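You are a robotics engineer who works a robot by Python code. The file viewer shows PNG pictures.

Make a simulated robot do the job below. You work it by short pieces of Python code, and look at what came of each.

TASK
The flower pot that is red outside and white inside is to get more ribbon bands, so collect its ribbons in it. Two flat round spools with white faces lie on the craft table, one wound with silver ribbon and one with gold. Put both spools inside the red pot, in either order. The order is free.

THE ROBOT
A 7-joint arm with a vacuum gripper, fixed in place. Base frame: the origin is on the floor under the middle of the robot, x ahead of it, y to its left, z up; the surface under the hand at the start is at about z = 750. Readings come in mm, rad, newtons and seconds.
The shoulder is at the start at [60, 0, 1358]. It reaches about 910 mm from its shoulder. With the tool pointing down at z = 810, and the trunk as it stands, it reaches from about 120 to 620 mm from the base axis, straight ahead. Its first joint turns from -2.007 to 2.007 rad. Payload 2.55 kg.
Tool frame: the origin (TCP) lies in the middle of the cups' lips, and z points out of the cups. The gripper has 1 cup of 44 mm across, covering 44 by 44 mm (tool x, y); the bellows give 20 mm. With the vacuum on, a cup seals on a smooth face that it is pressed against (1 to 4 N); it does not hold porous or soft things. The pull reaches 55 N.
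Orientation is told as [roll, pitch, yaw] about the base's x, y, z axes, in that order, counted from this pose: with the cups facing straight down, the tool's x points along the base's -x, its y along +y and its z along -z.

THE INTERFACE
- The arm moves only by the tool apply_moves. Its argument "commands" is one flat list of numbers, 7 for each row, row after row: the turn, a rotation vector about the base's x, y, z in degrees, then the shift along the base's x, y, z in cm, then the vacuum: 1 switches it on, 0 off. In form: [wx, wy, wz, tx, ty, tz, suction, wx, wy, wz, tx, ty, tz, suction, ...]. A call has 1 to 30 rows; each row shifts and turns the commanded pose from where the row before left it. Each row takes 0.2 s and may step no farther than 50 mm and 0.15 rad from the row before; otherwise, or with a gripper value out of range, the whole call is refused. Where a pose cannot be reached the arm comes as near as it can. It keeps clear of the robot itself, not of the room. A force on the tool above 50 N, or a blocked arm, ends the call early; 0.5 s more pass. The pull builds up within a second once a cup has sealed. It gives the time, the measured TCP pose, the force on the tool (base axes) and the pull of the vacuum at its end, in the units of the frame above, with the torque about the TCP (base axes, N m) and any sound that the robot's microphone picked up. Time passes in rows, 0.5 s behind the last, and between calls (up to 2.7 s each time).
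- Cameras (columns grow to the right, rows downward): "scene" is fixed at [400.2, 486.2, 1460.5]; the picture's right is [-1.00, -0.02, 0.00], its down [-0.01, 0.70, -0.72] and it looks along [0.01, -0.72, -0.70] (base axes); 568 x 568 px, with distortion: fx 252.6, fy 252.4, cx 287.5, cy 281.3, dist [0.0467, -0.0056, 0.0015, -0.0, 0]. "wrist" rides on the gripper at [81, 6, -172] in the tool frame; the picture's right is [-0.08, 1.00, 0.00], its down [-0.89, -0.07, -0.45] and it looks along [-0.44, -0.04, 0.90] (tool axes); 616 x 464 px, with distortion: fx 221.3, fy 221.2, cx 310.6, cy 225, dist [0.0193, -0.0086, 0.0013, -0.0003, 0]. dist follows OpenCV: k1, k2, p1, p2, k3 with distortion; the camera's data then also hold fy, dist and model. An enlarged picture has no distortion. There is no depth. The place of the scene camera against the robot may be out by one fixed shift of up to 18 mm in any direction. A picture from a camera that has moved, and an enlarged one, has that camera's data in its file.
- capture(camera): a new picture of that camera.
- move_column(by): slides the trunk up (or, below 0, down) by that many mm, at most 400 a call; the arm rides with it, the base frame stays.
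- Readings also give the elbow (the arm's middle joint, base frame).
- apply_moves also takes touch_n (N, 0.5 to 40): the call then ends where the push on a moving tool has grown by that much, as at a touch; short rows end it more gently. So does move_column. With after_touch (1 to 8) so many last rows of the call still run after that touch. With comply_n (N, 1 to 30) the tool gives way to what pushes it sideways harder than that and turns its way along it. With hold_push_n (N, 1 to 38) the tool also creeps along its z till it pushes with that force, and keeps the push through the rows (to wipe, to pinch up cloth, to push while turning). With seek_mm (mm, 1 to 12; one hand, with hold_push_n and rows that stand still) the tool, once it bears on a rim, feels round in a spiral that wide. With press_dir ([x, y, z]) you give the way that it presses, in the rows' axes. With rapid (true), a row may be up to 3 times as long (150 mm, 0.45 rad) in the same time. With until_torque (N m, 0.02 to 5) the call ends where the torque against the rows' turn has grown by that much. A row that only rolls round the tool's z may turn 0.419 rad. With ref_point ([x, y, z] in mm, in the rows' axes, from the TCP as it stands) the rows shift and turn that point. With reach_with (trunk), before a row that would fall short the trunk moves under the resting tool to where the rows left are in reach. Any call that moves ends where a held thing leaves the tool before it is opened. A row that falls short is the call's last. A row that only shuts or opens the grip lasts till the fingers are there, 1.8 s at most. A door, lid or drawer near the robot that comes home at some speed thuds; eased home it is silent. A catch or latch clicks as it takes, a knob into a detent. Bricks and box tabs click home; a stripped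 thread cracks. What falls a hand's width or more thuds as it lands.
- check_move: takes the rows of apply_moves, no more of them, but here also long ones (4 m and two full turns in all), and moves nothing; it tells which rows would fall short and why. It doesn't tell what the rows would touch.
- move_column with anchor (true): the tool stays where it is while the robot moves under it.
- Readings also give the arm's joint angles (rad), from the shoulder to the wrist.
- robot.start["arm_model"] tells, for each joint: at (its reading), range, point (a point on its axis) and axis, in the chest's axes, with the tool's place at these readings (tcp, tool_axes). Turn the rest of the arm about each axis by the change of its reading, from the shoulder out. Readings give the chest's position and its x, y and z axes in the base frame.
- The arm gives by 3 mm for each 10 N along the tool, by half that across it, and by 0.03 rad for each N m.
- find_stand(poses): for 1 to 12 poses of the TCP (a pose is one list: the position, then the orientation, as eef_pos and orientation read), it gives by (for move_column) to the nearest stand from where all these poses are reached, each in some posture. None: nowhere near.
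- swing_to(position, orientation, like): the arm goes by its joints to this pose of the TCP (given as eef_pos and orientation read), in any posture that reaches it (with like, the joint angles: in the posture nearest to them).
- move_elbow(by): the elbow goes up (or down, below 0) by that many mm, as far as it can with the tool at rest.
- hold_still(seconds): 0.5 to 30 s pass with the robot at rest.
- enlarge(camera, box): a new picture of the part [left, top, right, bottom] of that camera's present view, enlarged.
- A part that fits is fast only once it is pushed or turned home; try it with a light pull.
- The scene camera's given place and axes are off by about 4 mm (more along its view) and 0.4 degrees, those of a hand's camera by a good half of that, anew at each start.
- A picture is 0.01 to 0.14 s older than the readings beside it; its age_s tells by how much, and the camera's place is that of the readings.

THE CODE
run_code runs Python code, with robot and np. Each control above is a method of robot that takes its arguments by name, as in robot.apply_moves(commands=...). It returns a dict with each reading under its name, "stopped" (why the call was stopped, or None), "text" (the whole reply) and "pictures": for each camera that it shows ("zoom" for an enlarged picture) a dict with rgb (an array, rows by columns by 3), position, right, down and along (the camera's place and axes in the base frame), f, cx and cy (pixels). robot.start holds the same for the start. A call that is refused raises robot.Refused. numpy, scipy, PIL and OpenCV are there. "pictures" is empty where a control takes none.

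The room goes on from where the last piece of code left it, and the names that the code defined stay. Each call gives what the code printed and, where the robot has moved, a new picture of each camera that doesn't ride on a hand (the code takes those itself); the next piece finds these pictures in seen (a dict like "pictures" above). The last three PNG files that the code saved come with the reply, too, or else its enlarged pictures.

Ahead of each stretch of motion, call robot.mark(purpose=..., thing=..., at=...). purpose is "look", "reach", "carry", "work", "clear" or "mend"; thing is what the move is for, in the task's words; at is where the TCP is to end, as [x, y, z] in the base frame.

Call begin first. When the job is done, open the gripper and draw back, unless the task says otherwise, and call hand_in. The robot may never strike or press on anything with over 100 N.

Request:
begin()

```text
The code runs in /workdir/runs/start0.
clock: 0.0
eef_pos: [236.4, -319.5, 1139.1]
orientation: [0.0, 0.001, 0.0]
contact_force: [-0.2, 0.5, 0.1]
wrist_torque: [-0.01, -0.03, 0.01]
pull: 0.1
joint angles: [1.061, 0.3, 0.098, 2.073, 0.0, 0.67, -1.061]
elbow: [126.7, -123.6, 1638.1]
trunk travel left (down, up): [-910.0, 80.0]
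chest position: [1.3, -0.9, 1358.6]
chest axes: [[1.0, 0.0002, 0.0], [-0.0002, 1.0, 0.0001], [0.0, -0.0001, 1.0]]
at 0 s; pictures: scene
```

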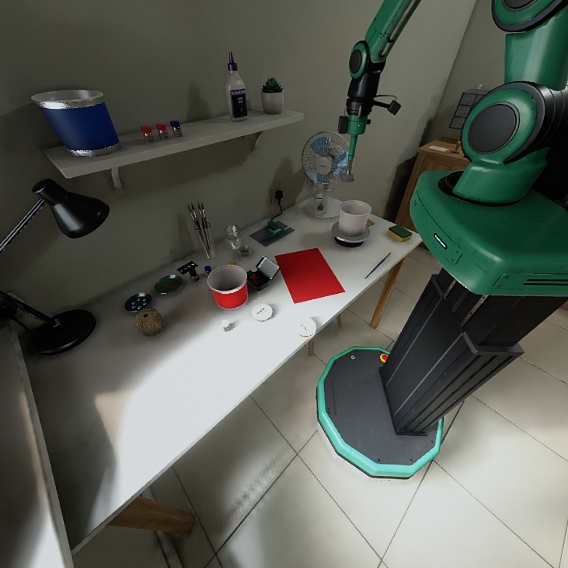

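```python
from PIL import Image
import cv2
print({k:v for k,v in robot.start.items() if k not in ('pictures',)})
sc=robot.start['pictures']['scene']
print({k:v for k,v in sc.items() if k!='rgb'})
z=robot.enlarge(camera='scene',box=[195,235,335,355])
zp=z['pictures']['zoom']
print({k:v for k,v in zp.items() if k!='rgb'}, zp['rgb'].shape)
Image.fromarray(zp['rgb']).save('z1.png')
w=robot.capture(camera='wrist')['pictures']['wrist']
print({k:v for k,v in w.items() if k!='rgb'})
Image.fromarray(w['rgb']).save('w0.png')
```

```text
{'stopped': None, 'text': 'clock: 0.0\neef_pos: [236.4, -319.5, 1139.1]\norientation: [0.0, 0.001, 0.0]\ncontact_force: [-0.2, 0.5, 0.1]\nwrist_torque: [-0.01, -0.03, 0.01]\npull: 0.1\njoint angles: [1.061, 0.3, 0.098, 2.073, 0.0, 0.67, -1.061]\nelbow: [126.7, -123.6, 1638.1]\ntrunk travel left (down, up): [-910.0, 80.0]\nchest position: [1.3, -0.9, 1358.6]\nchest axes: [[1.0, 0.0002, 0.0], [-0.0002, 1.0, 0.0001], [0.0, -0.0001, 1.0]]', 'clock': 0.0, 'eef_pos': [236.4, -319.5, 1139.1], 'orientation': [0.0, 0.001, 0.0], 'contact_force': [-0.2, 0.5, 0.1], 'wrist_torque': [-0.01, -0.03, 0.01], 'pull': 0.1, 'joint angles': [1.061, 0.3, 0.098, 2.073, 0.0, 0.67, -1.061], 'elbow': [126.7, -123.6, 1638.1], 'trunk travel left (down, up)': [-910.0, 80.0], 'chest position': [1.3, -0.9, 1358.6], 'chest axes': [[1.0, 0.0002, 0.0], [-0.0002, 1.0, 0.0001], [0.0, -0.0001, 1.0]], 'arm_model': {'at': [1.06168, 0.30037, 0.09844, 2.07293, -0.00017, 0.66986, -1.06168], 'range': [[-1.95477, 1.95477], [-0.31416, 2.70526], [-0.45379, 1.65806], [0.03491, 2.56563], [-2.86234, 2.86234], [-2.00713, 0.95993], [-3.00197, 3.00197]], 'point': [[60.1, 0.1, -99.8], [60.1, 0.2, 0.2], [82.7, -40.3, 150.1], [128.4, -122.3, 280.8], [172.7, -201.6, 223.6], [237.8, -318.2, 55.1], [237.8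, -318.2, -14.9]], 'axis': [[0.0, -0.0001, -1.0], [0.8732, 0.4874, -0.0001], [0.8732, 0.4874, -0.0001], [0.8732, 0.4874, -0.0001], [0.3026, -0.5422, -0.7839], [0.8731, 0.4875, -0.0002], [-0.0001, -0.0001, -1.0]], 'slides': [False, False, False, False, False, False, False], 'tcp': [237.8, -318.3, -217.9], 'tool_axes': [[-1.0, -0.0002, 0.0001], [-0.0002, 1.0, -0.0001], [-0.0001, -0.0001, -1.0]]}}
{'position': array([ 400.2,  486.2, 1460.5]), 'right': array([-0.9999, -0.0153,  0.    ]), 'down': array([-0.0107,  0.6989, -0.7151]), 'along': array([ 0.0109, -0.7151, -0.699 ]), 'f': 252.6, 'cx': 287.5, 'cy': 281.3, 'fy': 252.4, 'dist': array([ 0.0467, -0.0056,  0.0015, -0.    ,  0.    ]), 'model': 'radial', 'age_s': 0.017}
{'position': array([ 400.2,  486.2, 1460.5]), 'right': array([-0.9999, -0.0153,  0.    ]), 'down': array([-0.0107,  0.6989, -0.7151]), 'along': array([ 0.0109, -0.7151, -0.699 ]), 'f': 1030.1, 'cx': 374.7, 'cy': 228.7, 'age_s': 0.017} (568, 568, 3)
{'position': array([ 156.2, -311.5, 1311.5]), 'right': array([7.830e-02, 9.969e-01, 9.000e-04]), 'down': array([ 0.8928, -0.0705,  0.4448]), 'along': array([ 0.4435, -0.0341, -0.8956]), 'f': 221.3, 'cx': 310.6, 'cy': 225.0, 'fy': 221.2, 'dist': array([ 0.0193, -0.0086,  0.0013, -0.0003,  0.    ]), 'model': 'radial', 'age_s': 0.033}
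at 0 s; pictures: z1.png, w0.png
```

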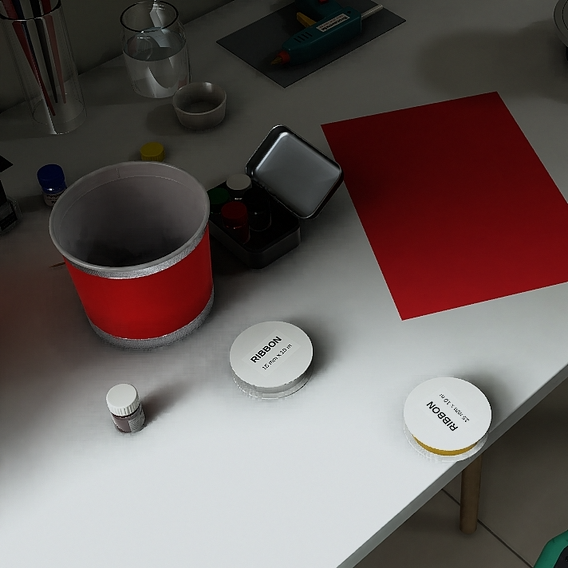

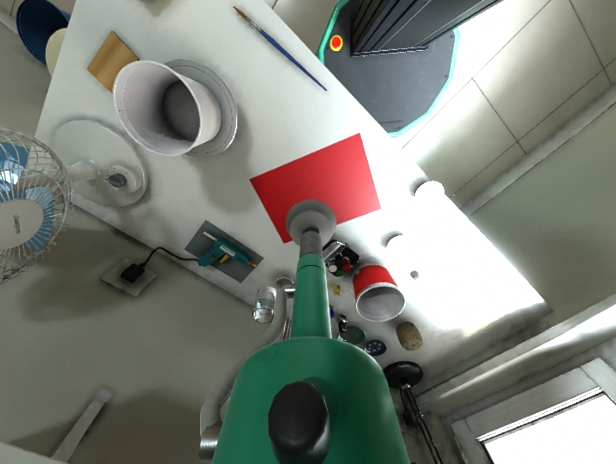

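```python
def zoom(cam,box,name=None):
    p=robot.enlarge(camera=cam,box=box)['pictures']['zoom']
    if name: Image.fromarray(p['rgb']).save(name)
    return p
def ray(p,u,v):
    if 'dist' in p:
        K=np.array([[p['f'],0,p['cx']],[0,p.get('fy',p['f']),p['cy']],[0,0,1]])
        x,y=cv2.undistortPoints(np.array([[[u,v]]],float),K,np.array(p['dist'],float))[0,0]
    else:
        x=(u-p['cx'])/p['f']; y=(v-p['cy'])/p['f']
    d=np.array(p['along'])+x*np.array(p['right'])+y*np.array(p['down'])
    return np.array(p['position'],float), d/np.linalg.norm(d)
def onz(p,u,v,z):
    o,d=ray(p,u,v); return o+d*(z-o[2])/d[2]
def proj(p,P):
    P=np.atleast_2d(P)-np.array(p['position'])
    x=P@p['right']/(P@p['along']); y=P@p['down']/(P@p['along'])
    if 'dist' in p:
        k1,k2,p1,p2,k3=p['dist']; r2=x*x+y*y; s=1+k1*r2+k2*r2*r2+k3*r2**3
        x,y=x*s+2*p1*x*y+p2*(r2+2*x*x), y*s+p1*(r2+2*y*y)+2*p2*x*y
    return np.stack([p['cx']+p['f']*x,p['cy']+p.get('fy',p['f'])*y],1)
def tri(*rs):
    A=np.zeros((3,3));b=np.zeros(3)
    for o,d in rs:
        M=np.eye(3)-np.outer(d,d);A+=M;b+=M@o
    X=np.linalg.solve(A,b)
    return X,[np.linalg.norm(np.cross(X-o,d)) for o,d in rs]
s_sp=zoom('scene',[242,283,326,347],'s_sp.png')
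s_pot=zoom('scene',[198,255,262,319],'s_pot.png')
w_a=zoom('wrist',[340,165,460,335],'w_a.png')
for p in (s_sp,s_pot,w_a): print({k:v for k,v in p.items() if k!='rgb'},p['rgb'].shape)
```

```text
{'position': array([ 400.2,  486.2, 1460.5]), 'right': array([-0.9999, -0.0153,  0.    ]), 'down': array([-0.0107,  0.6989, -0.7151]), 'along': array([ 0.0109, -0.7151, -0.699 ]), 'f': 1710.0, 'cx': 307.5, 'cy': 56.6, 'age_s': 0.017} (568, 568, 3)
{'position': array([ 400.2,  486.2, 1460.5]), 'right': array([-0.9999, -0.0153,  0.    ]), 'down': array([-0.0107,  0.6989, -0.7151]), 'along': array([ 0.0109, -0.7151, -0.699 ]), 'f': 2245.4, 'cx': 792.3, 'cy': 233.6, 'age_s': 0.017} (568, 568, 3)
{'position': array([ 156.2, -311.5, 1311.5]), 'right': array([7.830e-02, 9.969e-01, 9.000e-04]), 'down': array([ 0.8928, -0.0705,  0.4448]), 'along': array([ 0.4435, -0.0341, -0.8956]), 'f': 603.6, 'cx': 65.5, 'cy': 163.7, 'age_s': 0.033} (462, 616, 3)
at 0 s; pictures: s_sp.png, s_pot.png, w_a.png
```

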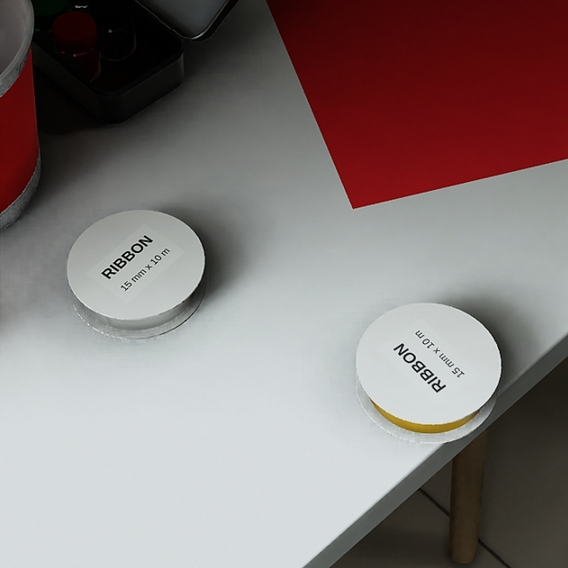

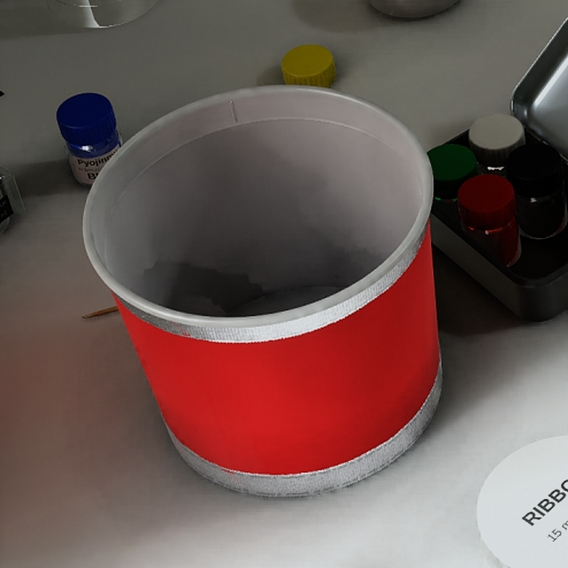

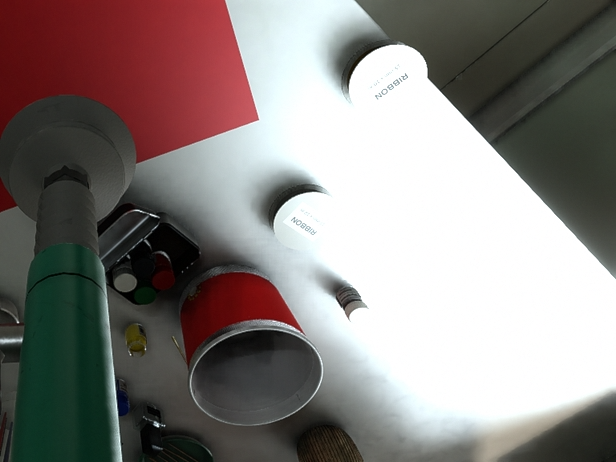

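```python
print('paper corner',tri(ray(s_sp,353.5,208.5),ray(w_a,258.5,120)))
print('gold text',tri(ray(s_sp,420,368),ray(w_a,391.5,86.5)))
print('silver text',tri(ray(s_sp,127,257),ray(w_a,304,226.5)))
print('pot rim',tri(ray(s_pot,258,205),ray(w_a,256,372)))
for z in (765,770,775):
    print(z,'gold',onz(s_sp,428.5,363.5,z),'silver',onz(s_sp,136,264.5,z))
def fitc(P):
    A=np.c_[2*P[:,:2],np.ones(len(P))];b=(P[:,:2]**2).sum(1)
    s=np.linalg.lstsq(A,b,rcond=None)[0];r=np.sqrt(s[2]+s[0]**2+s[1]**2)
    return s[:2].round(1),round(r,1),round(np.std(np.linalg.norm(P[:,:2]-s[:2],axis=1)),2)
rim_s=[(83,225),(100,170),(150,122),(220,92),(290,85),(360,98),(415,135),(434,188),(420,240),(370,286),(300,316),(230,326),(160,317),(105,282)]
rim_w=[(189,375),(200,347),(225,328),(260,320),(295,329),(316,348),(323,372),(313,398),(285,418),(250,425),(215,418),(195,399)]
for z in (840,850,860,870,880):
    print(z,fitc(np.array([onz(s_pot,*q,z) for q in rim_s])),fitc(np.array([onz(w_a,*q,z) for q in rim_w])))
g=[(356,360),(375,320),(425,302),(475,320),(501,366),(482,406),(432,424),(380,406)]
s=[(67,270),(85,230),(140,209),(188,225),(205,259),(186,299),(132,320),(85,304)]
print(fitc(np.array([onz(s_sp,*q,770) for q in g])),fitc(np.array([onz(s_sp,*q,770) for q in s])))
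print('base', fitc(np.array([onz(s_pot,*q,750) for q in [(170,440),(195,470),(235,490),(285,497),(340,488),(390,464),(425,428),(441,390)]])))
print('paper', [tri(ray(zp,*a),ray(w,*b)) for a,b in [((320.5,125),(283.5,243)),((497,91.5),(249.5,179))]])
```

```text
paper corner (array([ 392.86520466, -132.15969172,  745.53483093]), [np.float64(9.638515534058756), np.float64(9.63851553405868)])
gold text (array([360.96255338, -13.45945352, 763.01379696]), [np.float64(9.396016660798601), np.float64(9.396016660798512)])
silver text (array([511.34943051, -82.39347845, 763.99543715]), [np.float64(9.631905785089355), np.float64(9.631905785089366)])
pot rim (array([ 625.00623921, -152.88142936,  854.84322482]), [np.float64(6.722195867880317), np.float64(6.722195867880371)])
765 gold [348.27043921 -10.40931804 765.        ] silver [497.43701234 -70.05939917 765.        ]
770 gold [348.64376459  -6.8391576  770.        ] silver [496.73796839 -66.06040996 770.        ]
775 gold [349.01708997  -3.26899715 775.        ] silver [496.03892445 -62.06142075 775.        ]
840 (array([ 624.2, -165.3]), np.float64(70.2), np.float64(0.65)) (array([ 654.9, -149.1]), np.float64(72.8), np.float64(2.52))
850 (array([ 620.5, -154.8]), np.float64(69.1), np.float64(0.64)) (array([ 644.3, -152.6]), np.float64(71.3), np.float64(2.47))
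860 (array([ 616.9, -144.3]), np.float64(67.9), np.float64(0.63)) (array([ 633.7, -156. ]), np.float64(69.7), np.float64(2.42))
870 (array([ 613.3, -133.8]), np.float64(66.8), np.float64(0.62)) (array([ 623.1, -159.5]), np.float64(68.2), np.float64(2.36))
880 (array([ 609.7, -123.3]), np.float64(65.7), np.float64(0.61)) (array([ 612.5, -162.9]), np.float64(66.6), np.float64(2.31))
(array([348.8,  -8.1]), np.float64(35.6), np.float64(0.32)) (array([496.8, -67.3]), np.float64(35.8), np.float64(0.35))
base (array([ 616.2, -143.2]), np.float64(58.0), np.float64(0.17))
paper [(array([ 480.15099855, -414.16152141,  747.34166404]), [np.float64(7.828924025274713), np.float64(7.828924025274617)]), (array([ 282.21563045, -474.90465716,  749.24942153]), [np.float64(8.893464416615897), np.float64(8.893464416615842)])]
at 0 s; pictures: none, as the robot has not moved
```

```python
sh=np.array([17,-6,5.])
def shifted(p): 
    q=dict(p); q['position']=np.array(p['position'])+sh; return q
S=shifted(sc)
print('wrist on table: paper corner',onz(w_a,258.5,120,750),onz(shifted(s_sp),353.5,208.5,750))
print('gold',onz(shifted(s_sp),428.5,362.5,769),'silver',onz(shifted(s_sp),136,263.5,769))
b1,b2=onz(S,100,297,750),onz(S,290,207,750)
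print('table back',b1,b2,'front',onz(S,74,548,750),onz(S,421,238,750))
t=(b2-b1)/np.linalg.norm(b2-b1); n=np.cross(t,[0,0,1]); print(t,n)
def onwall(u,v,off=0):
    o,d=ray(S,u,v); return o+d*((b1+n*off-o)@n)/(d@n)
for off in (0,-20,-40):
    a=onwall(44,150,off); print(off,'shelf back',a, 'front',onz(S,66,171,a[2]),onz(S,304,114,a[2]), 'depth',(onz(S,66,171,a[2])-b1)@n,(onz(S,304,114,a[2])-b1)@n)
print('pot from back edge',(np.array([635,-156,750])-b1)@n)
poses=[[366,-15,769,0,0,0],[514,-75,769,0,0,0],[635,-156,772,0,0,0],[635,-156,910,0,0,0],[366,-15,900,0,0,0]]
print(robot.find_stand(poses=poses))
print(robot.check_move(commands=[0,0,0,27.8,24.5,-25,0, 0,0,0,0,0,-12,0, 0,0,0,0,0,14,0, 0,0,0,12.1,-8.1,0,0, 0,0,0,0,0,-13.5,0])['text'])
zoom('scene',[0,30,420,400],'big.png');
```

```text
wrist on table: paper corner [ 400.71242894 -136.08418447  750.        ] [ 401.29677882 -132.9329385   750.        ]
gold [365.17474524 -17.71910437 769.        ] silver [514.63420958 -77.51815157 769.        ]
table back [1126.54703912 -158.29441922  750.        ] [ 423.3096209  -866.43552442  750.        ] front [821.16355957 474.96905414 750.        ] [-213.2561239  -562.54424658  750.        ]
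[-0.70464576 -0.70955927  0.        ] [-0.70955927  0.70464576  0.        ]
0 shelf back [1053.98986072 -231.3575401  1234.3494102 ] front [ 919.62503895 -101.60401521 1234.3494102 ] [ 371.13333148 -684.95337286 1234.3494102 ] depth 186.77007556150065 164.90279822650302
-20 shelf back [1067.35045056 -246.28684256 1229.49960274] front [ 930.16649898 -113.81093823 1229.49960274] [ 370.16679935 -709.39964198 1229.49960274] depth 170.6887283638095 148.36265018852745
-40 shelf back [1080.71104039 -261.21614502 1224.64979528] front [ 940.70795902 -126.01786125 1224.64979528] [ 369.20026721 -733.84591109 1224.64979528] depth 154.60738116611793 131.82250215055103
pot from back edge 350.39850955548405
{'stopped': None, 'text': 'by: None', 'by': None, 'pictures': {}}
would fall short: row 5 (row 5: joint 6 at its end (1 is at the shoulder); short by 124.0 mm and 0.0 rad; the last pose is in reach with the trunk moved by -150.0 mm; with reach_with the robot looks for a place from which the rows are in reach)
at 0 s; pictures: scene, big.png
```

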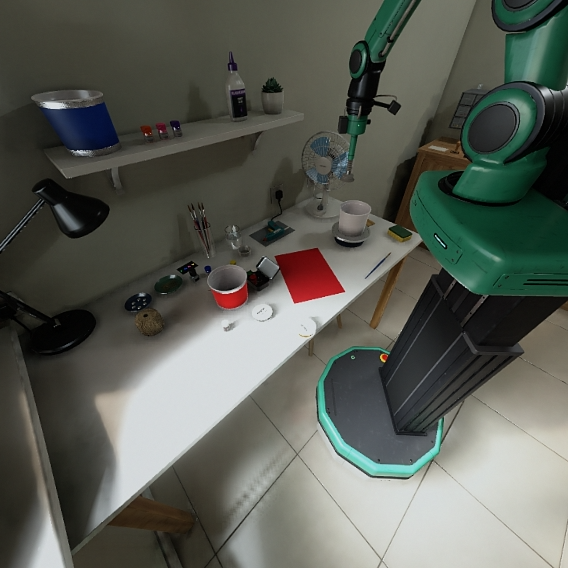

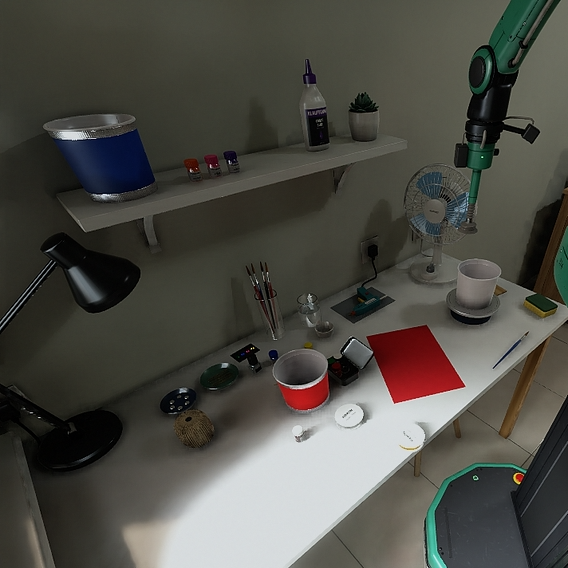

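```python
from scipy.spatial.transform import Rotation as R
am=robot.start['arm_model']
def fk(q):
    Rm=np.eye(3);tv=np.zeros(3);pts=[]
    for i in range(7):
        p=np.array(am['point'][i]);a=np.array(am['axis'][i]);a/=np.linalg.norm(a)
        pts.append(Rm@p+tv)
        r=R.from_rotvec(a*(q[i]-am['at'][i])).as_matrix()
        tv=Rm@(p-r@p)+tv;Rm=Rm@r
    return Rm@np.array(am['tcp'])+tv, Rm@np.array(am['tool_axes']).T, pts
# planar model
P=[np.array([np.hypot(p[0]-60.1,p[1]-0.1),p[2]]) for p in am['point']]
def rot(v,a): return np.stack([v[0]*np.cos(a)+v[1]*np.sin(a),-v[0]*np.sin(a)+v[1]*np.cos(a)],-1)
rg=np.array(am['range']);at=np.array(am['at'])
q2,q3,q4=np.meshgrid(*[np.linspace(rg[i,0]+.03,rg[i,1]-.03,160) for i in (1,2,3)],indexing='ij')
q6=np.pi-q2-q3-q4; ok=(q6>rg[5,0]+.03)&(q6<rg[5,1]-.03)
q2,q3,q4,q6=q2[ok],q3[ok],q4[ok],q6[ok]
W=rot(P[2]-P[1],q2-at[1])+rot(P[3]-P[2],q2+q3-at[1]-at[2])+rot(P[5]-P[3],q2+q3+q4-at[1:4].sum())
T=W+[0,-273]
for nm,xy in dict(start=(236,-319),gold=(365,-17),silver=(514,-77),mid=(575,-117),pot=(635,-156)).items():
    r=np.hypot(xy[0]-61,xy[1]);m=abs(T[:,0]-r)<2
    print(nm,round(r),'z range now',(T[m,1].min()+1358.6).round(),(T[m,1].max()+1358.6).round())
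for p in poses+[[514,-75,890,0,0,0],[635,-156,890,0,0,0]]: print(p,robot.find_stand(poses=[p])['by'])
print(robot.find_stand(poses=[poses[0],poses[1],poses[2],[635,-156,890,0,0,0]]))
```

```text
start 364 z range now 563.0 1230.0
gold 304 z range now 526.0 1241.0
silver 459 z range now 644.0 1184.0
mid 527 z range now 727.0 1119.0
Traceback (most recent call last):
  File "code5", line 23, in <module>
    print(nm,round(r),'z range now',(T[m,1].min()+1358.6).round(),(T[m,1].max()+1358.6).round())
                                     ~~~~~~~~~~^^
ValueError: zero-size array to reduction operation minimum which has no identity
at 0 s; pictures: none, as the robot has not moved
```

```python
def region(tilt,marg=0.0,N=170):
    q2,q3,q4=np.meshgrid(*[np.linspace(rg[i,0]+marg,rg[i,1]-marg,N) for i in (1,2,3)],indexing='ij')
    q6=np.pi-tilt-q2-q3-q4; ok=(q6>rg[5,0]+marg)&(q6<rg[5,1]-marg)
    q2,q3,q4,q6=q2[ok],q3[ok],q4[ok],q6[ok]
    W=rot(P[2]-P[1],q2-at[1])+rot(P[3]-P[2],q2+q3-at[1]-at[2])+rot(P[5]-P[3],q2+q3+q4-at[1:4].sum())
    return W+[273*np.sin(tilt),-273*np.cos(tilt)],np.c_[q2,q3,q4,q6]
for tl in (0,2,4,6):
    T,Q=region(np.radians(tl))
    print('tilt',tl,'rmax',T[:,0].max().round(),'at z',(T[T[:,0].argmax(),1]+1358.6).round(),Q[T[:,0].argmax()].round(2))
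    for r in (560,580,590,595,600):
        m=abs(T[:,0]-r)<1.5
        if m.any(): print('  ',r,(T[m,1].min()+1358.6).round(),(T[m,1].max()+1358.6).round())
for p in poses+[[514,-75,890,0,0,0],[635,-156,890,0,0,0]]: print(p,robot.find_stand(poses=[p])['by'])
print(robot.find_stand(poses=[poses[0],poses[1],poses[2],[635,-156,890,0,0,0]]))
print(robot.check_move(commands=[0,0,0,39.9,16.3,-14,0]+[0,0,0,0,0,-2,0]*12)['text'])
```

```text
tilt 0 rmax 597.0 at z 934.0 [ 1.58 -0.24  0.84  0.96]
   560 782.0 1084.0
   580 827.0 1040.0
   590 863.0 1006.0
   595 886.0 979.0
tilt 2 rmax 612.0 at z 940.0 [ 1.58 -0.22  0.78  0.96]
   560 765.0 1118.0
   580 802.0 1084.0
   590 824.0 1061.0
   595 838.0 1047.0
   600 853.0 1034.0
tilt 4 rmax 626.0 at z 958.0 [ 1.58 -0.27  0.8   0.96]
   560 750.0 1149.0
   580 784.0 1119.0
   590 803.0 1102.0
   595 814.0 1093.0
   600 825.0 1082.0
tilt 6 rmax 640.0 at z 965.0 [ 1.58 -0.24  0.74  0.96]
   560 736.0 1177.0
   580 768.0 1152.0
   590 786.0 1137.0
   595 795.0 1130.0
   600 805.0 1122.0
[366, -15, 769, 0, 0, 0] 0.0
[514, -75, 769, 0, 0, 0] -100.0
[635, -156, 772, 0, 0, 0] None
[635, -156, 910, 0, 0, 0] None
[366, -15, 900, 0, 0, 0] 0.0
[514, -75, 890, 0, 0, 0] 0.0
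[635, -156, 890, 0, 0, 0] None
{'stopped': None, 'text': 'by: None', 'by': None, 'pictures': {}}
would fall short: row 1, 2, 8, 9, 10, 11, 12, 13 (row 1: joint 6 at its end (1 is at the shoulder); short by 8.0 mm and 0.0 rad; the last pose is in reach with the trunk moved by -150.0 mm; with reach_with the robot looks for a place from which the rows are in reach)
at 0 s; pictures: scene
```

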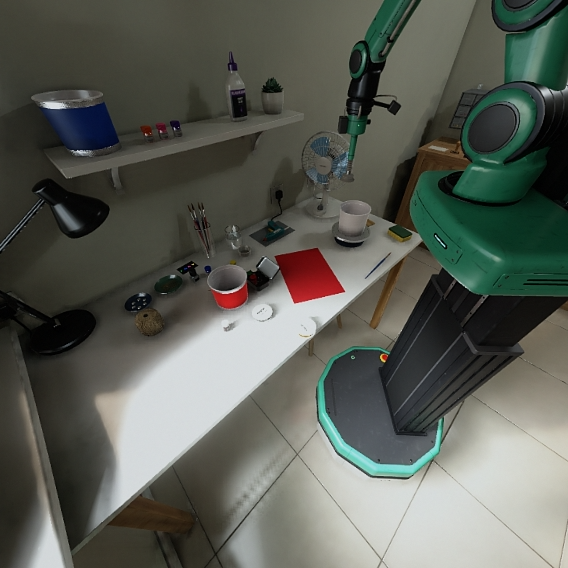

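```python
def bez(ctrl,n=300):
    from math import comb
    c=np.array(ctrl,float);k=len(c)-1;t=np.linspace(0,1,n)[:,None]
    return sum(comb(k,i)*t**i*(1-t)**(k-i)*c[i] for i in range(k+1))
def rows_along(path,suction,vmax=42,rotv=(0,0,0),ramp=2.5):
    s=np.r_[0,np.cumsum(np.linalg.norm(np.diff(path,axis=0),axis=1))];L=s[-1]
    for n in range(2,31):
        i=np.arange(n)+.5;wt=np.minimum(1,np.minimum(i,n-i)/ramp)
        if wt.sum()*vmax>=L: break
    f=np.r_[0,np.cumsum(wt)]/wt.sum()
    pts=np.stack([np.interp(f*L,s,path[:,k]) for k in range(3)],1)
    out=[]
    for d,df in zip(np.diff(pts,axis=0),np.diff(f)): out+=list(np.array(rotv)*df)+list(d/10)+[suction]
    return [float(x) for x in out]
def show(r): print({k:r.get(k) for k in ('stopped','clock','eef_pos','orientation','contact_force','wrist_torque','pull','joint angles','chest position')}, [l for l in r['text'].split('\n') if 'sound' in l or 'heard' in l])
robot.mark(purpose='reach',thing='gold ribbon spool',at=[364,-17,769])
r=robot.move_column(by=-100);show(r)
p0=np.array(r['eef_pos']);p1=np.array([363,-17,850.])
cmd=rows_along(bez([p0,[p1[0]-10,p1[1]-24,950],p1]),0)
print(robot.check_move(commands=cmd)['text'])
r=robot.apply_moves(commands=cmd);show(r)
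w1=robot.capture(camera='wrist')['pictures']['wrist'];Image.fromarray(w1['rgb']).save('w1.png')
print(proj(w1,np.array([[365,-17,769],[514,-77,769],[635,-156,858.]])))
```

```text
{'stopped': None, 'clock': 1.8, 'eef_pos': [237.8, -318.2, 1041.8], 'orientation': [0.0, 0.001, 0.0], 'contact_force': [-0.1, -0.5, -0.3], 'wrist_torque': [0.04, 0.0, -0.02], 'pull': 0.1, 'joint angles': [1.061, 0.297, 0.101, 2.072, 0.0, 0.672, -1.061], 'chest position': [0.6, -0.4, 1257.0]} []
every row is in reach
{'stopped': None, 'clock': 5.1, 'eef_pos': [362.6, -18.2, 847.9], 'orientation': [0.0, 0.001, 0.0], 'contact_force': [-0.3, -0.1, -0.2], 'wrist_torque': [0.01, 0.0, 0.01], 'pull': 0.0, 'joint angles': [0.063, 0.623, 0.41, 2.035, 0.003, 0.072, -0.066], 'chest position': [1.1, 1.1, 1257.0]} []
[[312.03550624 193.44031301]
 [279.29738211 292.17993673]
 [225.80309016 410.00559625]]
at 5 s; pictures: scene, w1.png
```

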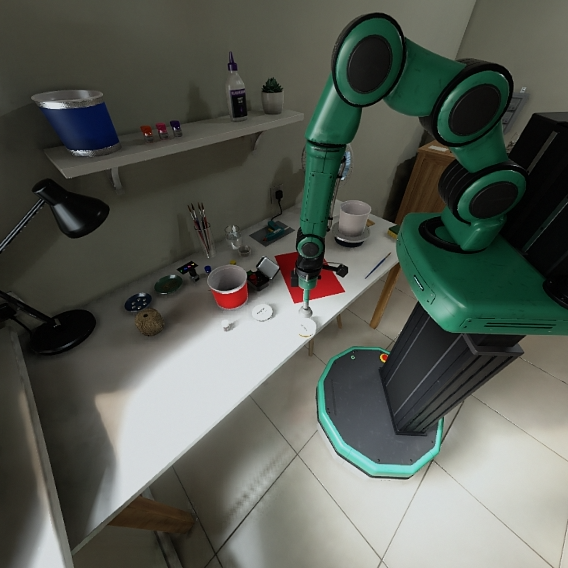

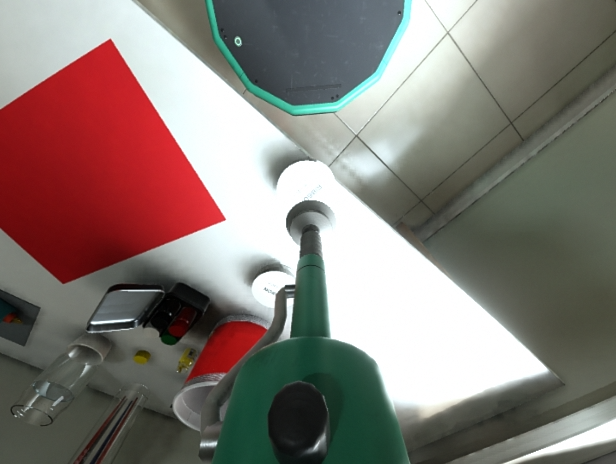

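```python
w1g=zoom('wrist',[250,145,370,235],'w1g.png')
w1p=zoom('wrist',[150,200,330,440],'w1p.png')
s1=zoom('scene',[272,278,342,348],'s1.png')
print(proj(shifted(s1),np.array(r['eef_pos'])))
print('paper corner',tri(ray(w1,225.5,219),ray(w_a,258.5,120)), onz(w1,225.5,219,750))
```

```text
[[288.14351469 272.146714  ]]
paper corner (array([ 399.47328284, -136.13760215,  749.70876237]), [np.float64(1.2524292056696318), np.float64(1.2524292056697277)]) [ 397.98625538 -135.76557116  750.        ]
at 5 s; pictures: w1g.png, w1p.png, s1.png
```

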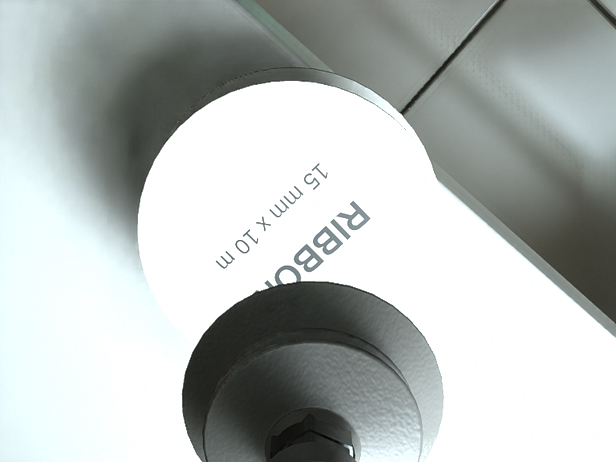

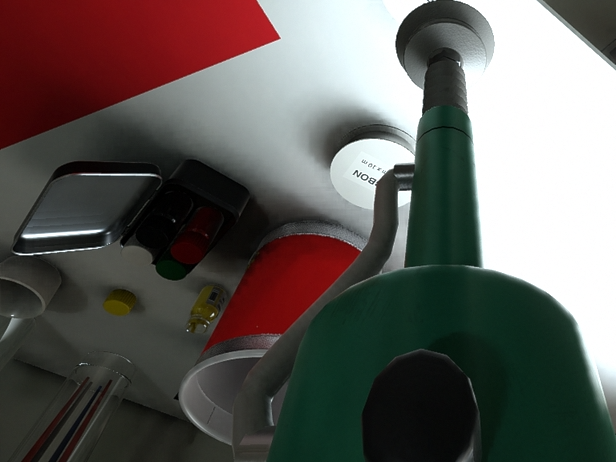

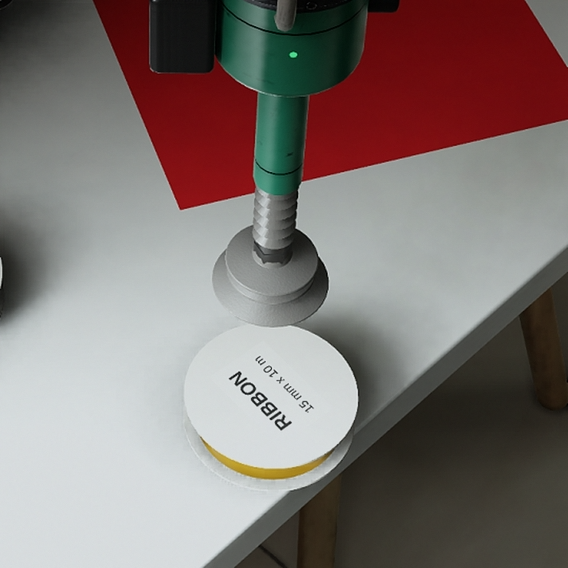

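```python
tcp=np.array(r['eef_pos'])
lip_w=[(182,400),(192,355),(230,309),(300,282),(370,296),(420,338),(444,400),(437,440),(190,440)]
print('lip wrist',fitc(np.array([onz(w1g,*q,tcp[2]) for q in lip_w])),tcp)
lip_s=[(212,278),(218,300),(240,320),(270,327),(300,321),(322,302),(329,280),(324,261),(217,258)]
print('lip scene',fitc(np.array([onz(shifted(s1),*q,tcp[2]) for q in lip_s])))
gw=[(138,230),(146,180),(180,124),(230,92),(290,80),(345,91),(395,122),(425,160),(150,290)]
gs=[(184,393),(205,349),(235,330),(310,333),(343,360),(358,398),(340,440),(305,463),(270,469),(225,457),(195,428)]
for z in (765,769,773):
    print(z,'gold wrist',fitc(np.array([onz(w1g,*q,z) for q in gw])),'scene',fitc(np.array([onz(shifted(s1),*q,z) for q in gs])))
sw=[(331,172),(337,152),(355,141),(375,138),(398,144),(412,155),(337,190),(355,204),(372,209)]
print('silver wrist',fitc(np.array([onz(w1p,*q,769) for q in sw])))
pw=[(179,395),(187,372),(205,358),(235,350),(262,349),(186,415),(205,433),(228,444)]
for z in (850,855,860): print(z,'pot',fitc(np.array([onz(w1p,*q,z) for q in pw])))
```

```text
lip wrist (array([366.7, -18.4]), np.float64(22.1), np.float64(0.2)) [362.6 -18.2 847.9]
lip scene (array([369.6, -14.7]), np.float64(22.6), np.float64(0.32))
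765 gold wrist (array([363.2, -23.3]), np.float64(35.6), np.float64(0.16)) scene (array([365.1, -20.7]), np.float64(35.7), np.float64(0.43))
769 gold wrist (array([361.9, -23.2]), np.float64(35.1), np.float64(0.16)) scene (array([365.4, -17.8]), np.float64(35.5), np.float64(0.43))
773 gold wrist (array([360.6, -23. ]), np.float64(34.5), np.float64(0.16)) scene (array([365.7, -15. ]), np.float64(35.3), np.float64(0.43))
silver wrist (array([509.8, -82.1]), np.float64(35.0), np.float64(0.47))
850 pot (array([ 658.1, -162.6]), np.float64(77.2), np.float64(0.78))
855 pot (array([ 647. , -158.1]), np.float64(74.9), np.float64(0.76))
860 pot (array([ 636. , -153.7]), np.float64(72.6), np.float64(0.73))
at 5 s; pictures: none, as the robot has not moved
```

```python
sh=np.array([10,-9.5,5.])
robot.mark(purpose='reach',thing='gold ribbon spool',at=[357,-22.5,766])
p0=np.array(r['eef_pos']);p1=np.array([357,-22.5,779.])
r=robot.apply_moves(commands=rows_along(bez([p0,[p1[0],p1[1],820],p1]),0,vmax=30,ramp=2));show(r)
r=robot.apply_moves(commands=[0,0,0,0,0,-0.4,1]*6,touch_n=3);show(r)
print(r['text'])
s2=zoom('scene',[272,285,342,355],'s2.png')
```

```text
{'stopped': None, 'clock': 6.5, 'eef_pos': [358.3, -21.9, 779.1], 'orientation': [0.0, 0.003, 0.0], 'contact_force': [0.2, 0.2, -0.9], 'wrist_torque': [0.01, 0.0, 0.01], 'pull': 0.1, 'joint angles': [0.077, 0.833, 0.473, 1.883, -0.005, -0.045, -0.073], 'chest position': [1.3, 1.1, 1257.0]} []
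{'stopped': "stopped in row 5: the force on the tool changed by as much as was asked; the commanded pose now lies on the row's line, as far along as the tool got", 'clock': 7.9, 'eef_pos': [355.7, -21.5, 768.1], 'orientation': [-0.002, 0.003, 0.0], 'contact_force': [0.9, -1.0, -0.1], 'wrist_torque': [-0.01, 0.0, 0.0], 'pull': 55.1, 'joint angles': [0.077, 0.871, 0.478, 1.852, 0.012, -0.058, -0.089], 'chest position': [-1.6, 1.8, 1258.1]} []
clock: 7.9
eef_pos: [355.7, -21.5, 768.1]
orientation: [-0.002, 0.003, 0.0]
contact_force: [0.9, -1.0, -0.1]
wrist_torque: [-0.01, 0.0, 0.0]
pull: 55.1
joint angles: [0.077, 0.871, 0.478, 1.852, 0.012, -0.058, -0.089]
elbow: [340.0, -18.3, 1360.0]
joints allow a turn about the tool's z of: [5.934, -5.76]
trunk travel left (down, up): [-810.0, 180.0]
chest position: [-1.6, 1.8, 1258.1]
chest axes: [[1.0, 0.0, 0.0014], [0.0, 1.0, -0.0011], [-0.0014, 0.0011, 1.0]]
stopped in row 5: the force on the tool changed by as much as was asked; the commanded pose now lies on the row's line, as far along as the tool got
at 8 s; pictures: scene, s2.png
```

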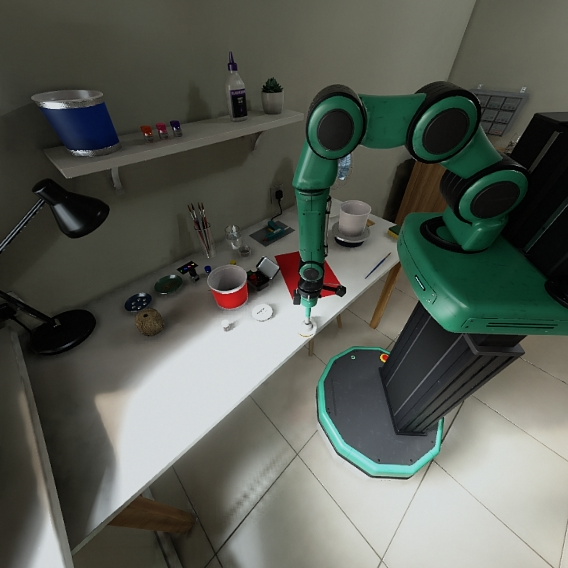

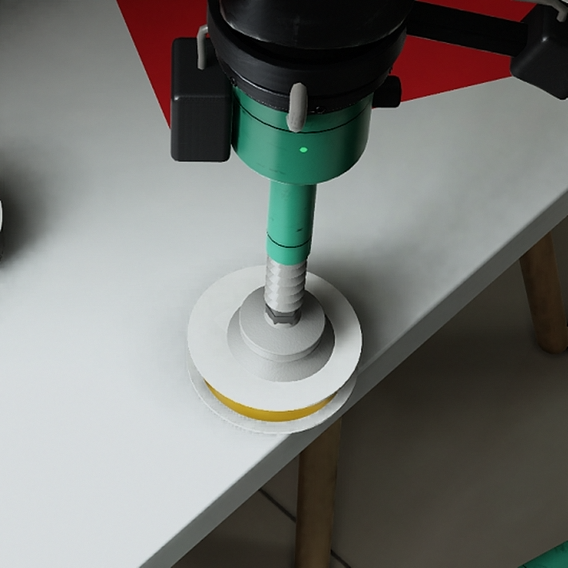

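```python
pot=np.array([629,-157.])
robot.mark(purpose='carry',thing='gold ribbon spool',at=[623,-155,773])
p0=np.array(r['eef_pos']);p1=np.array([623,-155,905.])
d=p1-p0
path=bez([p0,p0+[0,0,130],[p0[0]+.25*d[0],p0[1]+.25*d[1],920],p1])
m=np.linalg.norm(path[:,:2]-pot,axis=1)<120;print('lowest near pot',path[m,2].min())
cmd=rows_along(path,1)
c=robot.check_move(commands=cmd)['text'];print(c)
if 'every row' in c and path[m,2].min()>895:
    r=robot.apply_moves(commands=cmd);show(r)
    w2=robot.capture(camera='wrist')['pictures']['wrist'];Image.fromarray(w2['rgb']).save('w2.png')
    w2z=zoom('wrist',[200,120,420,285],'w2z.png')
    s3=zoom('scene',[180,230,270,320],'s3.png')
```

```text
lowest near pot 905.0
every row is in reach
{'stopped': None, 'clock': 11.6, 'eef_pos': [625.5, -154.3, 906.0], 'orientation': [-0.002, 0.001, 0.0], 'contact_force': [-0.1, -0.4, 0.1], 'wrist_torque': [0.0, 0.04, 0.01], 'pull': 54.8, 'joint angles': [0.267, 1.239, -0.007, 0.942, -0.002, 0.969, -0.267], 'chest position': [-3.5, 2.4, 1258.6]} []
at 12 s; pictures: scene, w2.png, w2z.png, s3.png
```

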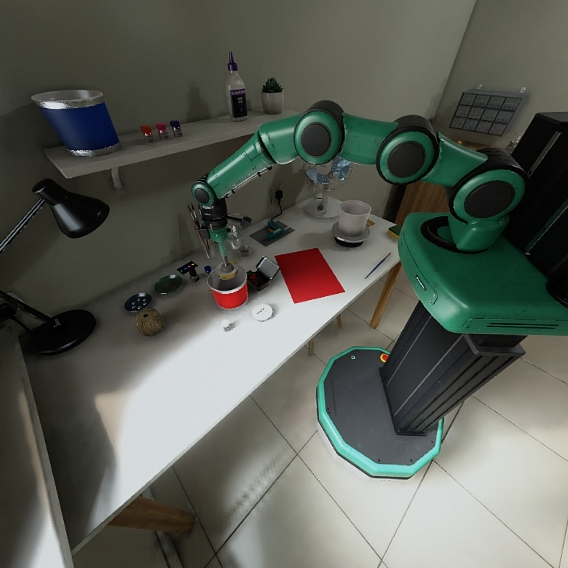

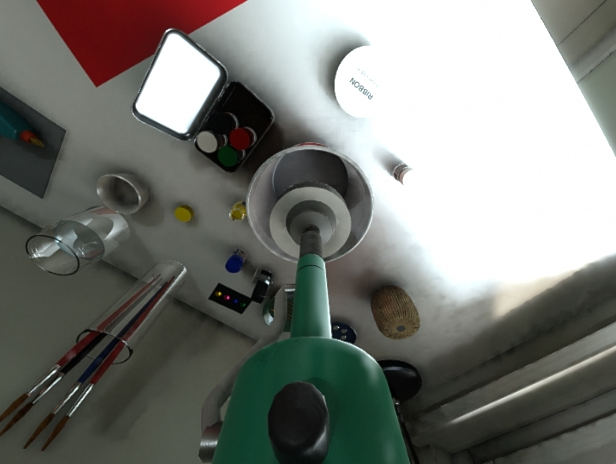

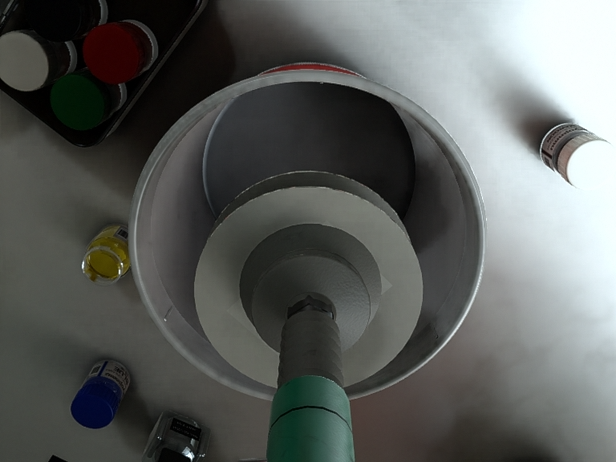

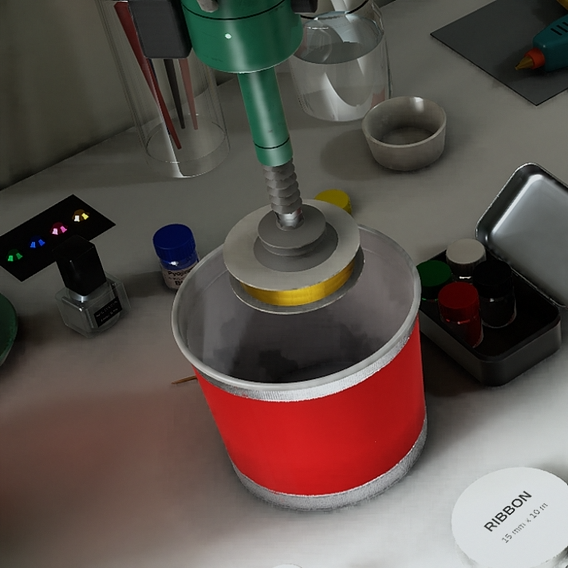

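```python
tcp=np.array(r['eef_pos'])
rw=[(128,240),(140,180),(180,120),(240,83),(305,70),(370,82),(430,118),(472,175),(486,240),(475,300),(440,352),(390,386),(230,388),(180,352),(142,298)]
sp=[(194,285),(205,240),(245,201),(305,186),(365,200),(408,240),(423,290),(410,335),(375,374),(240,372),(205,330)]
fl=[(205,165),(212,130),(232,100),(210,200),(415,165),(408,130),(392,105),(410,205)]
print('spool',fitc(np.array([onz(w2z,*q,tcp[2]) for q in sp])))
for z in (852,856,860,864): print(z,'rim',fitc(np.array([onz(w2z,*q,z) for q in rw])),fitc(np.array([onz(shifted(s_pot),*q,z) for q in rim_s])))
for z in (752,760,770):print(z,'floor',fitc(np.array([onz(w2z,*q,z) for q in fl])))
w2s=zoom('wrist',[305,35,425,125],'w2s.png')
```

```text
spool (array([ 629. , -155.1]), np.float64(35.5), np.float64(0.34))
852 rim (array([ 639.2, -156.1]), np.float64(70.3), np.float64(0.4)) (array([ 631.6, -167.4]), np.float64(69.4), np.float64(0.65))
856 rim (array([ 637.5, -155.9]), np.float64(69.1), np.float64(0.39)) (array([ 630.2, -163.2]), np.float64(69.0), np.float64(0.64))
860 rim (array([ 635.8, -155.8]), np.float64(67.8), np.float64(0.38)) (array([ 628.7, -159. ]), np.float64(68.5), np.float64(0.64))
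864 rim (array([ 634.1, -155.6]), np.float64(66.6), np.float64(0.38)) (array([ 627.3, -154.8]), np.float64(68.0), np.float64(0.63))
752 floor (array([ 634.6, -154.7]), np.float64(56.4), np.float64(0.26))
760 floor (array([ 632.4, -154.6]), np.float64(55.0), np.float64(0.26))
770 floor (array([ 629.5, -154.4]), np.float64(53.3), np.float64(0.25))
at 12 s; pictures: w2s.png
```

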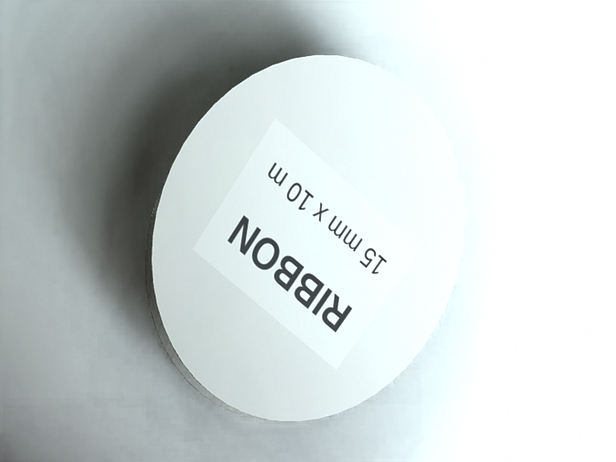

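```python
sw2=[(152,255),(160,195),(190,130),(240,80),(320,54),(380,67),(160,320),(190,380),(240,413),(290,421),(350,407)]
print('silver',fitc(np.array([onz(w2s,*q,768) for q in sw2])),fitc(np.array([onz(shifted(s_sp),*q,768) for q in s])))
p0=np.array(r['eef_pos']);p1=np.array([624.5,-154.5,787.])
cmd=rows_along(bez([p0,p1]),1,vmax=30,ramp=2)
fine=[0,0,0,0,0,-0.4,1]*6
c=robot.check_move(commands=cmd+fine)['text'];print(c)
if 'every row' in c:
    r=robot.apply_moves(commands=cmd);show(r)
    if not r['stopped'] and abs(r['contact_force'][2])<2:
        r=robot.apply_moves(commands=fine,touch_n=2.5);show(r)
    w3z=zoom('wrist',[190,130,430,330],'w3z.png')
    s4=zoom('scene',[180,230,270,320],'s4.png')
```

```text
silver (array([515. , -81.9]), np.float64(35.8), np.float64(0.3)) (array([507.8, -82.4]), np.float64(36.1), np.float64(0.35))
every row is in reach
{'stopped': None, 'clock': 13.3, 'eef_pos': [624.6, -155.9, 787.2], 'orientation': [-0.002, 0.001, 0.0], 'contact_force': [0.0, -0.2, 0.1], 'wrist_torque': [-0.01, 0.04, 0.01], 'pull': 54.4, 'joint angles': [0.271, 1.595, -0.031, 0.653, -0.002, 0.929, -0.271], 'chest position': [-3.5, 2.4, 1258.6]} []
{'stopped': "stopped in row 5: the force on the tool changed by as much as was asked; the commanded pose now lies on the row's line, as far along as the tool got", 'clock': 14.8, 'eef_pos': [623.3, -155.8, 771.6], 'orientation': [-0.002, 0.001, 0.0], 'contact_force': [0.3, -0.2, 0.0], 'wrist_torque': [0.05, -0.02, 0.01], 'pull': 55.2, 'joint angles': [0.271, 1.667, -0.052, 0.586, 0.0, 0.944, -0.272], 'chest position': [-3.6, 2.5, 1258.6]} []
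at 15 s; pictures: scene, w3z.png, s4.png
```

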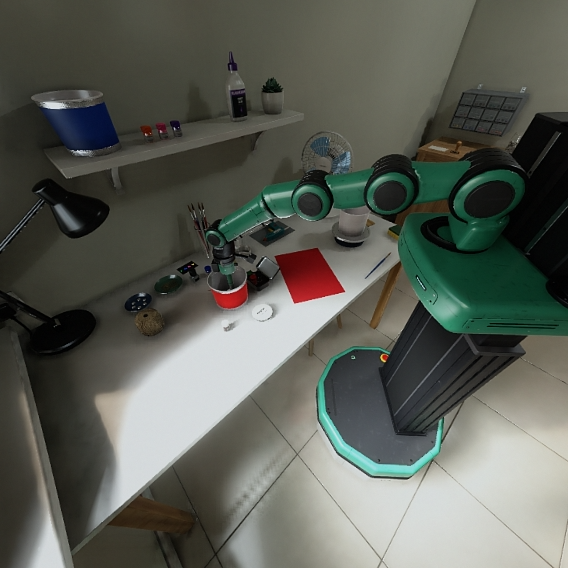

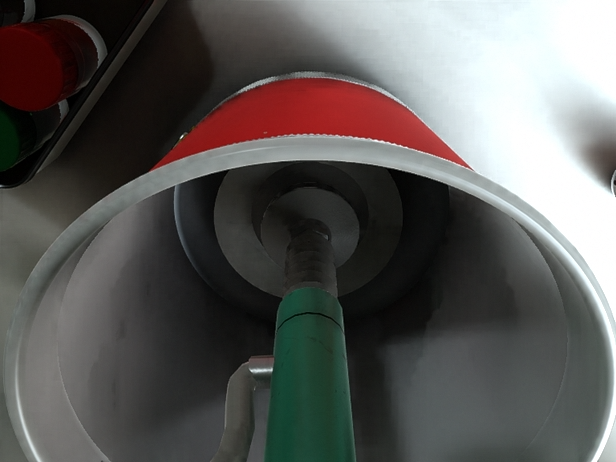

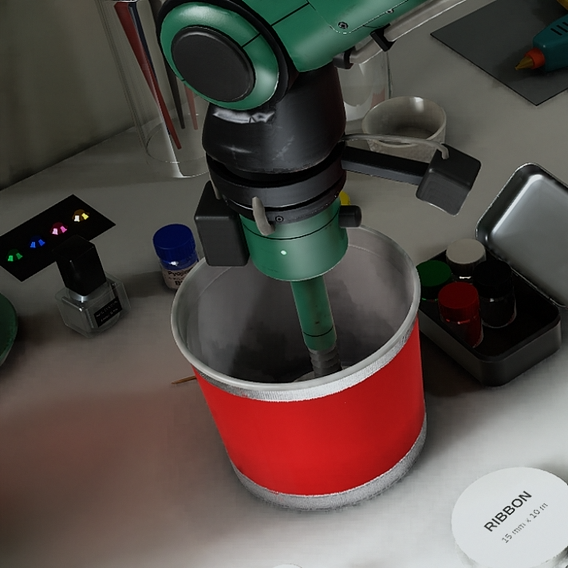

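```python
pot=np.array([631,-156.])
robot.mark(purpose='clear',thing='gold ribbon spool',at=list(r['eef_pos']))
r=robot.apply_moves(commands=[0,0,0,0,0,0,0]);show(r)
p0=np.array(r['eef_pos']);p1=np.array([508,-82.3,780.])
path=bez([p0,[p0[0],p0[1],880],[p0[0],p0[1],925],[p1[0],p1[1],925],[p1[0],p1[1],880],p1])
dd=np.linalg.norm(path[:,:2]-pot,axis=1);m=(dd>33)&(dd<100);print('lowest over rim',path[m,2].min(),path[:,2].max())
cmd=rows_along(path,0,vmax=34,ramp=2)
c=robot.check_move(commands=cmd)['text'];print(c)
if r['pull']<2 and 'every row' in c and path[m,2].min()>874:
    robot.mark(purpose='reach',thing='silver ribbon spool',at=[508,-82.3,768])
    r=robot.apply_moves(commands=cmd);show(r)
    w4z=zoom('wrist',[230,150,390,270],'w4z.png')
    s5=zoom('scene',[200,250,290,340],'s5.png')
```

```text
{'stopped': None, 'clock': 16.3, 'eef_pos': [623.3, -156.1, 770.9], 'orientation': [-0.002, 0.003, 0.0], 'contact_force': [0.7, 0.7, -0.4], 'wrist_torque': [-0.01, 0.0, -0.03], 'pull': 0.1, 'joint angles': [0.271, 1.606, -0.019, 0.654, -0.002, 0.899, -0.271], 'chest position': [2.6, -0.2, 1257.8]} []
lowest over rim 885.9024488098709 901.5940204467514
every row is in reach
{'stopped': None, 'clock': 19.0, 'eef_pos': [508.9, -81.2, 779.4], 'orientation': [-0.002, 0.003, 0.001], 'contact_force': [0.2, 0.4, 0.0], 'wrist_torque': [0.0, 0.03, 0.0], 'pull': 0.1, 'joint angles': [0.18, 1.054, 0.326, 1.356, -0.003, 0.405, -0.176], 'chest position': [2.4, 0.2, 1257.8]} []
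at 19 s; pictures: scene, w4z.png, s5.png
```

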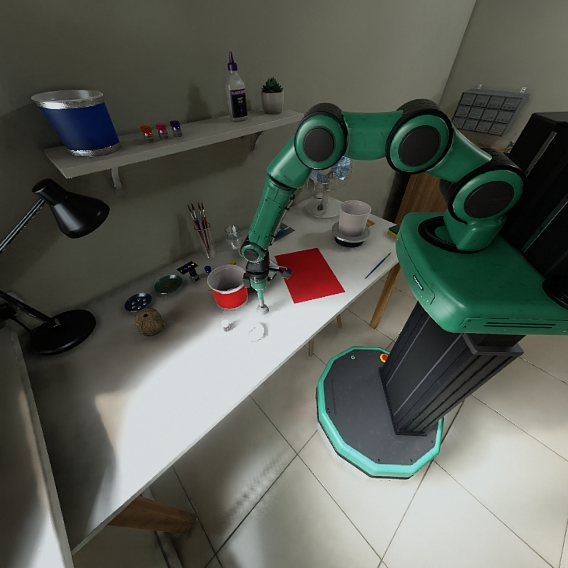

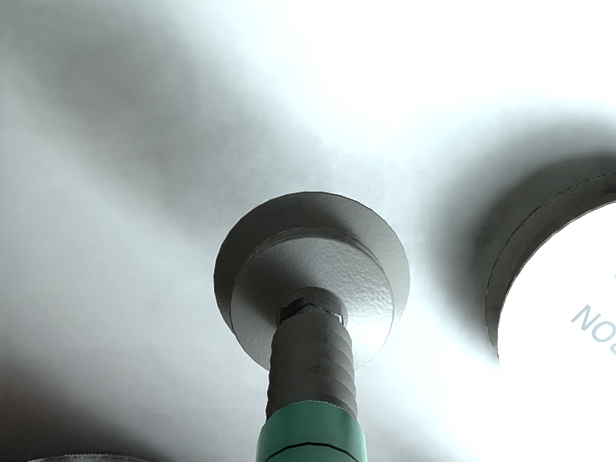

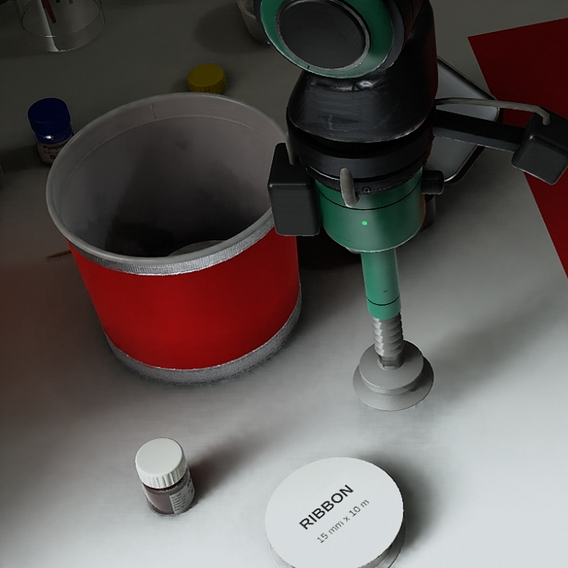

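```python
print(r['text'])
s6=zoom('scene',[225,295,285,355],'s6.png')
w5=robot.capture(camera='wrist')['pictures']['wrist'];Image.fromarray(w5['rgb']).save('w5.png')
w5z=zoom('wrist',[325,180,485,300],'w5z.png')
```

```text
clock: 19.0
eef_pos: [508.9, -81.2, 779.4]
orientation: [-0.002, 0.003, 0.001]
contact_force: [0.2, 0.4, 0.0]
wrist_torque: [0.0, 0.03, 0.0]
pull: 0.1
joint angles: [0.18, 1.054, 0.326, 1.356, -0.003, 0.405, -0.176]
elbow: [352.9, -55.0, 1331.6]
joints allow a turn about the tool's z of: [3.142, -2.793]
trunk travel left (down, up): [-810.0, 180.0]
chest position: [2.4, 0.2, 1257.8]
chest axes: [[1.0, 0.0, -0.0014], [0.0, 1.0, -0.0007], [0.0014, 0.0007, 1.0]]
at 19 s; pictures: s6.png, w5.png, w5z.png
```

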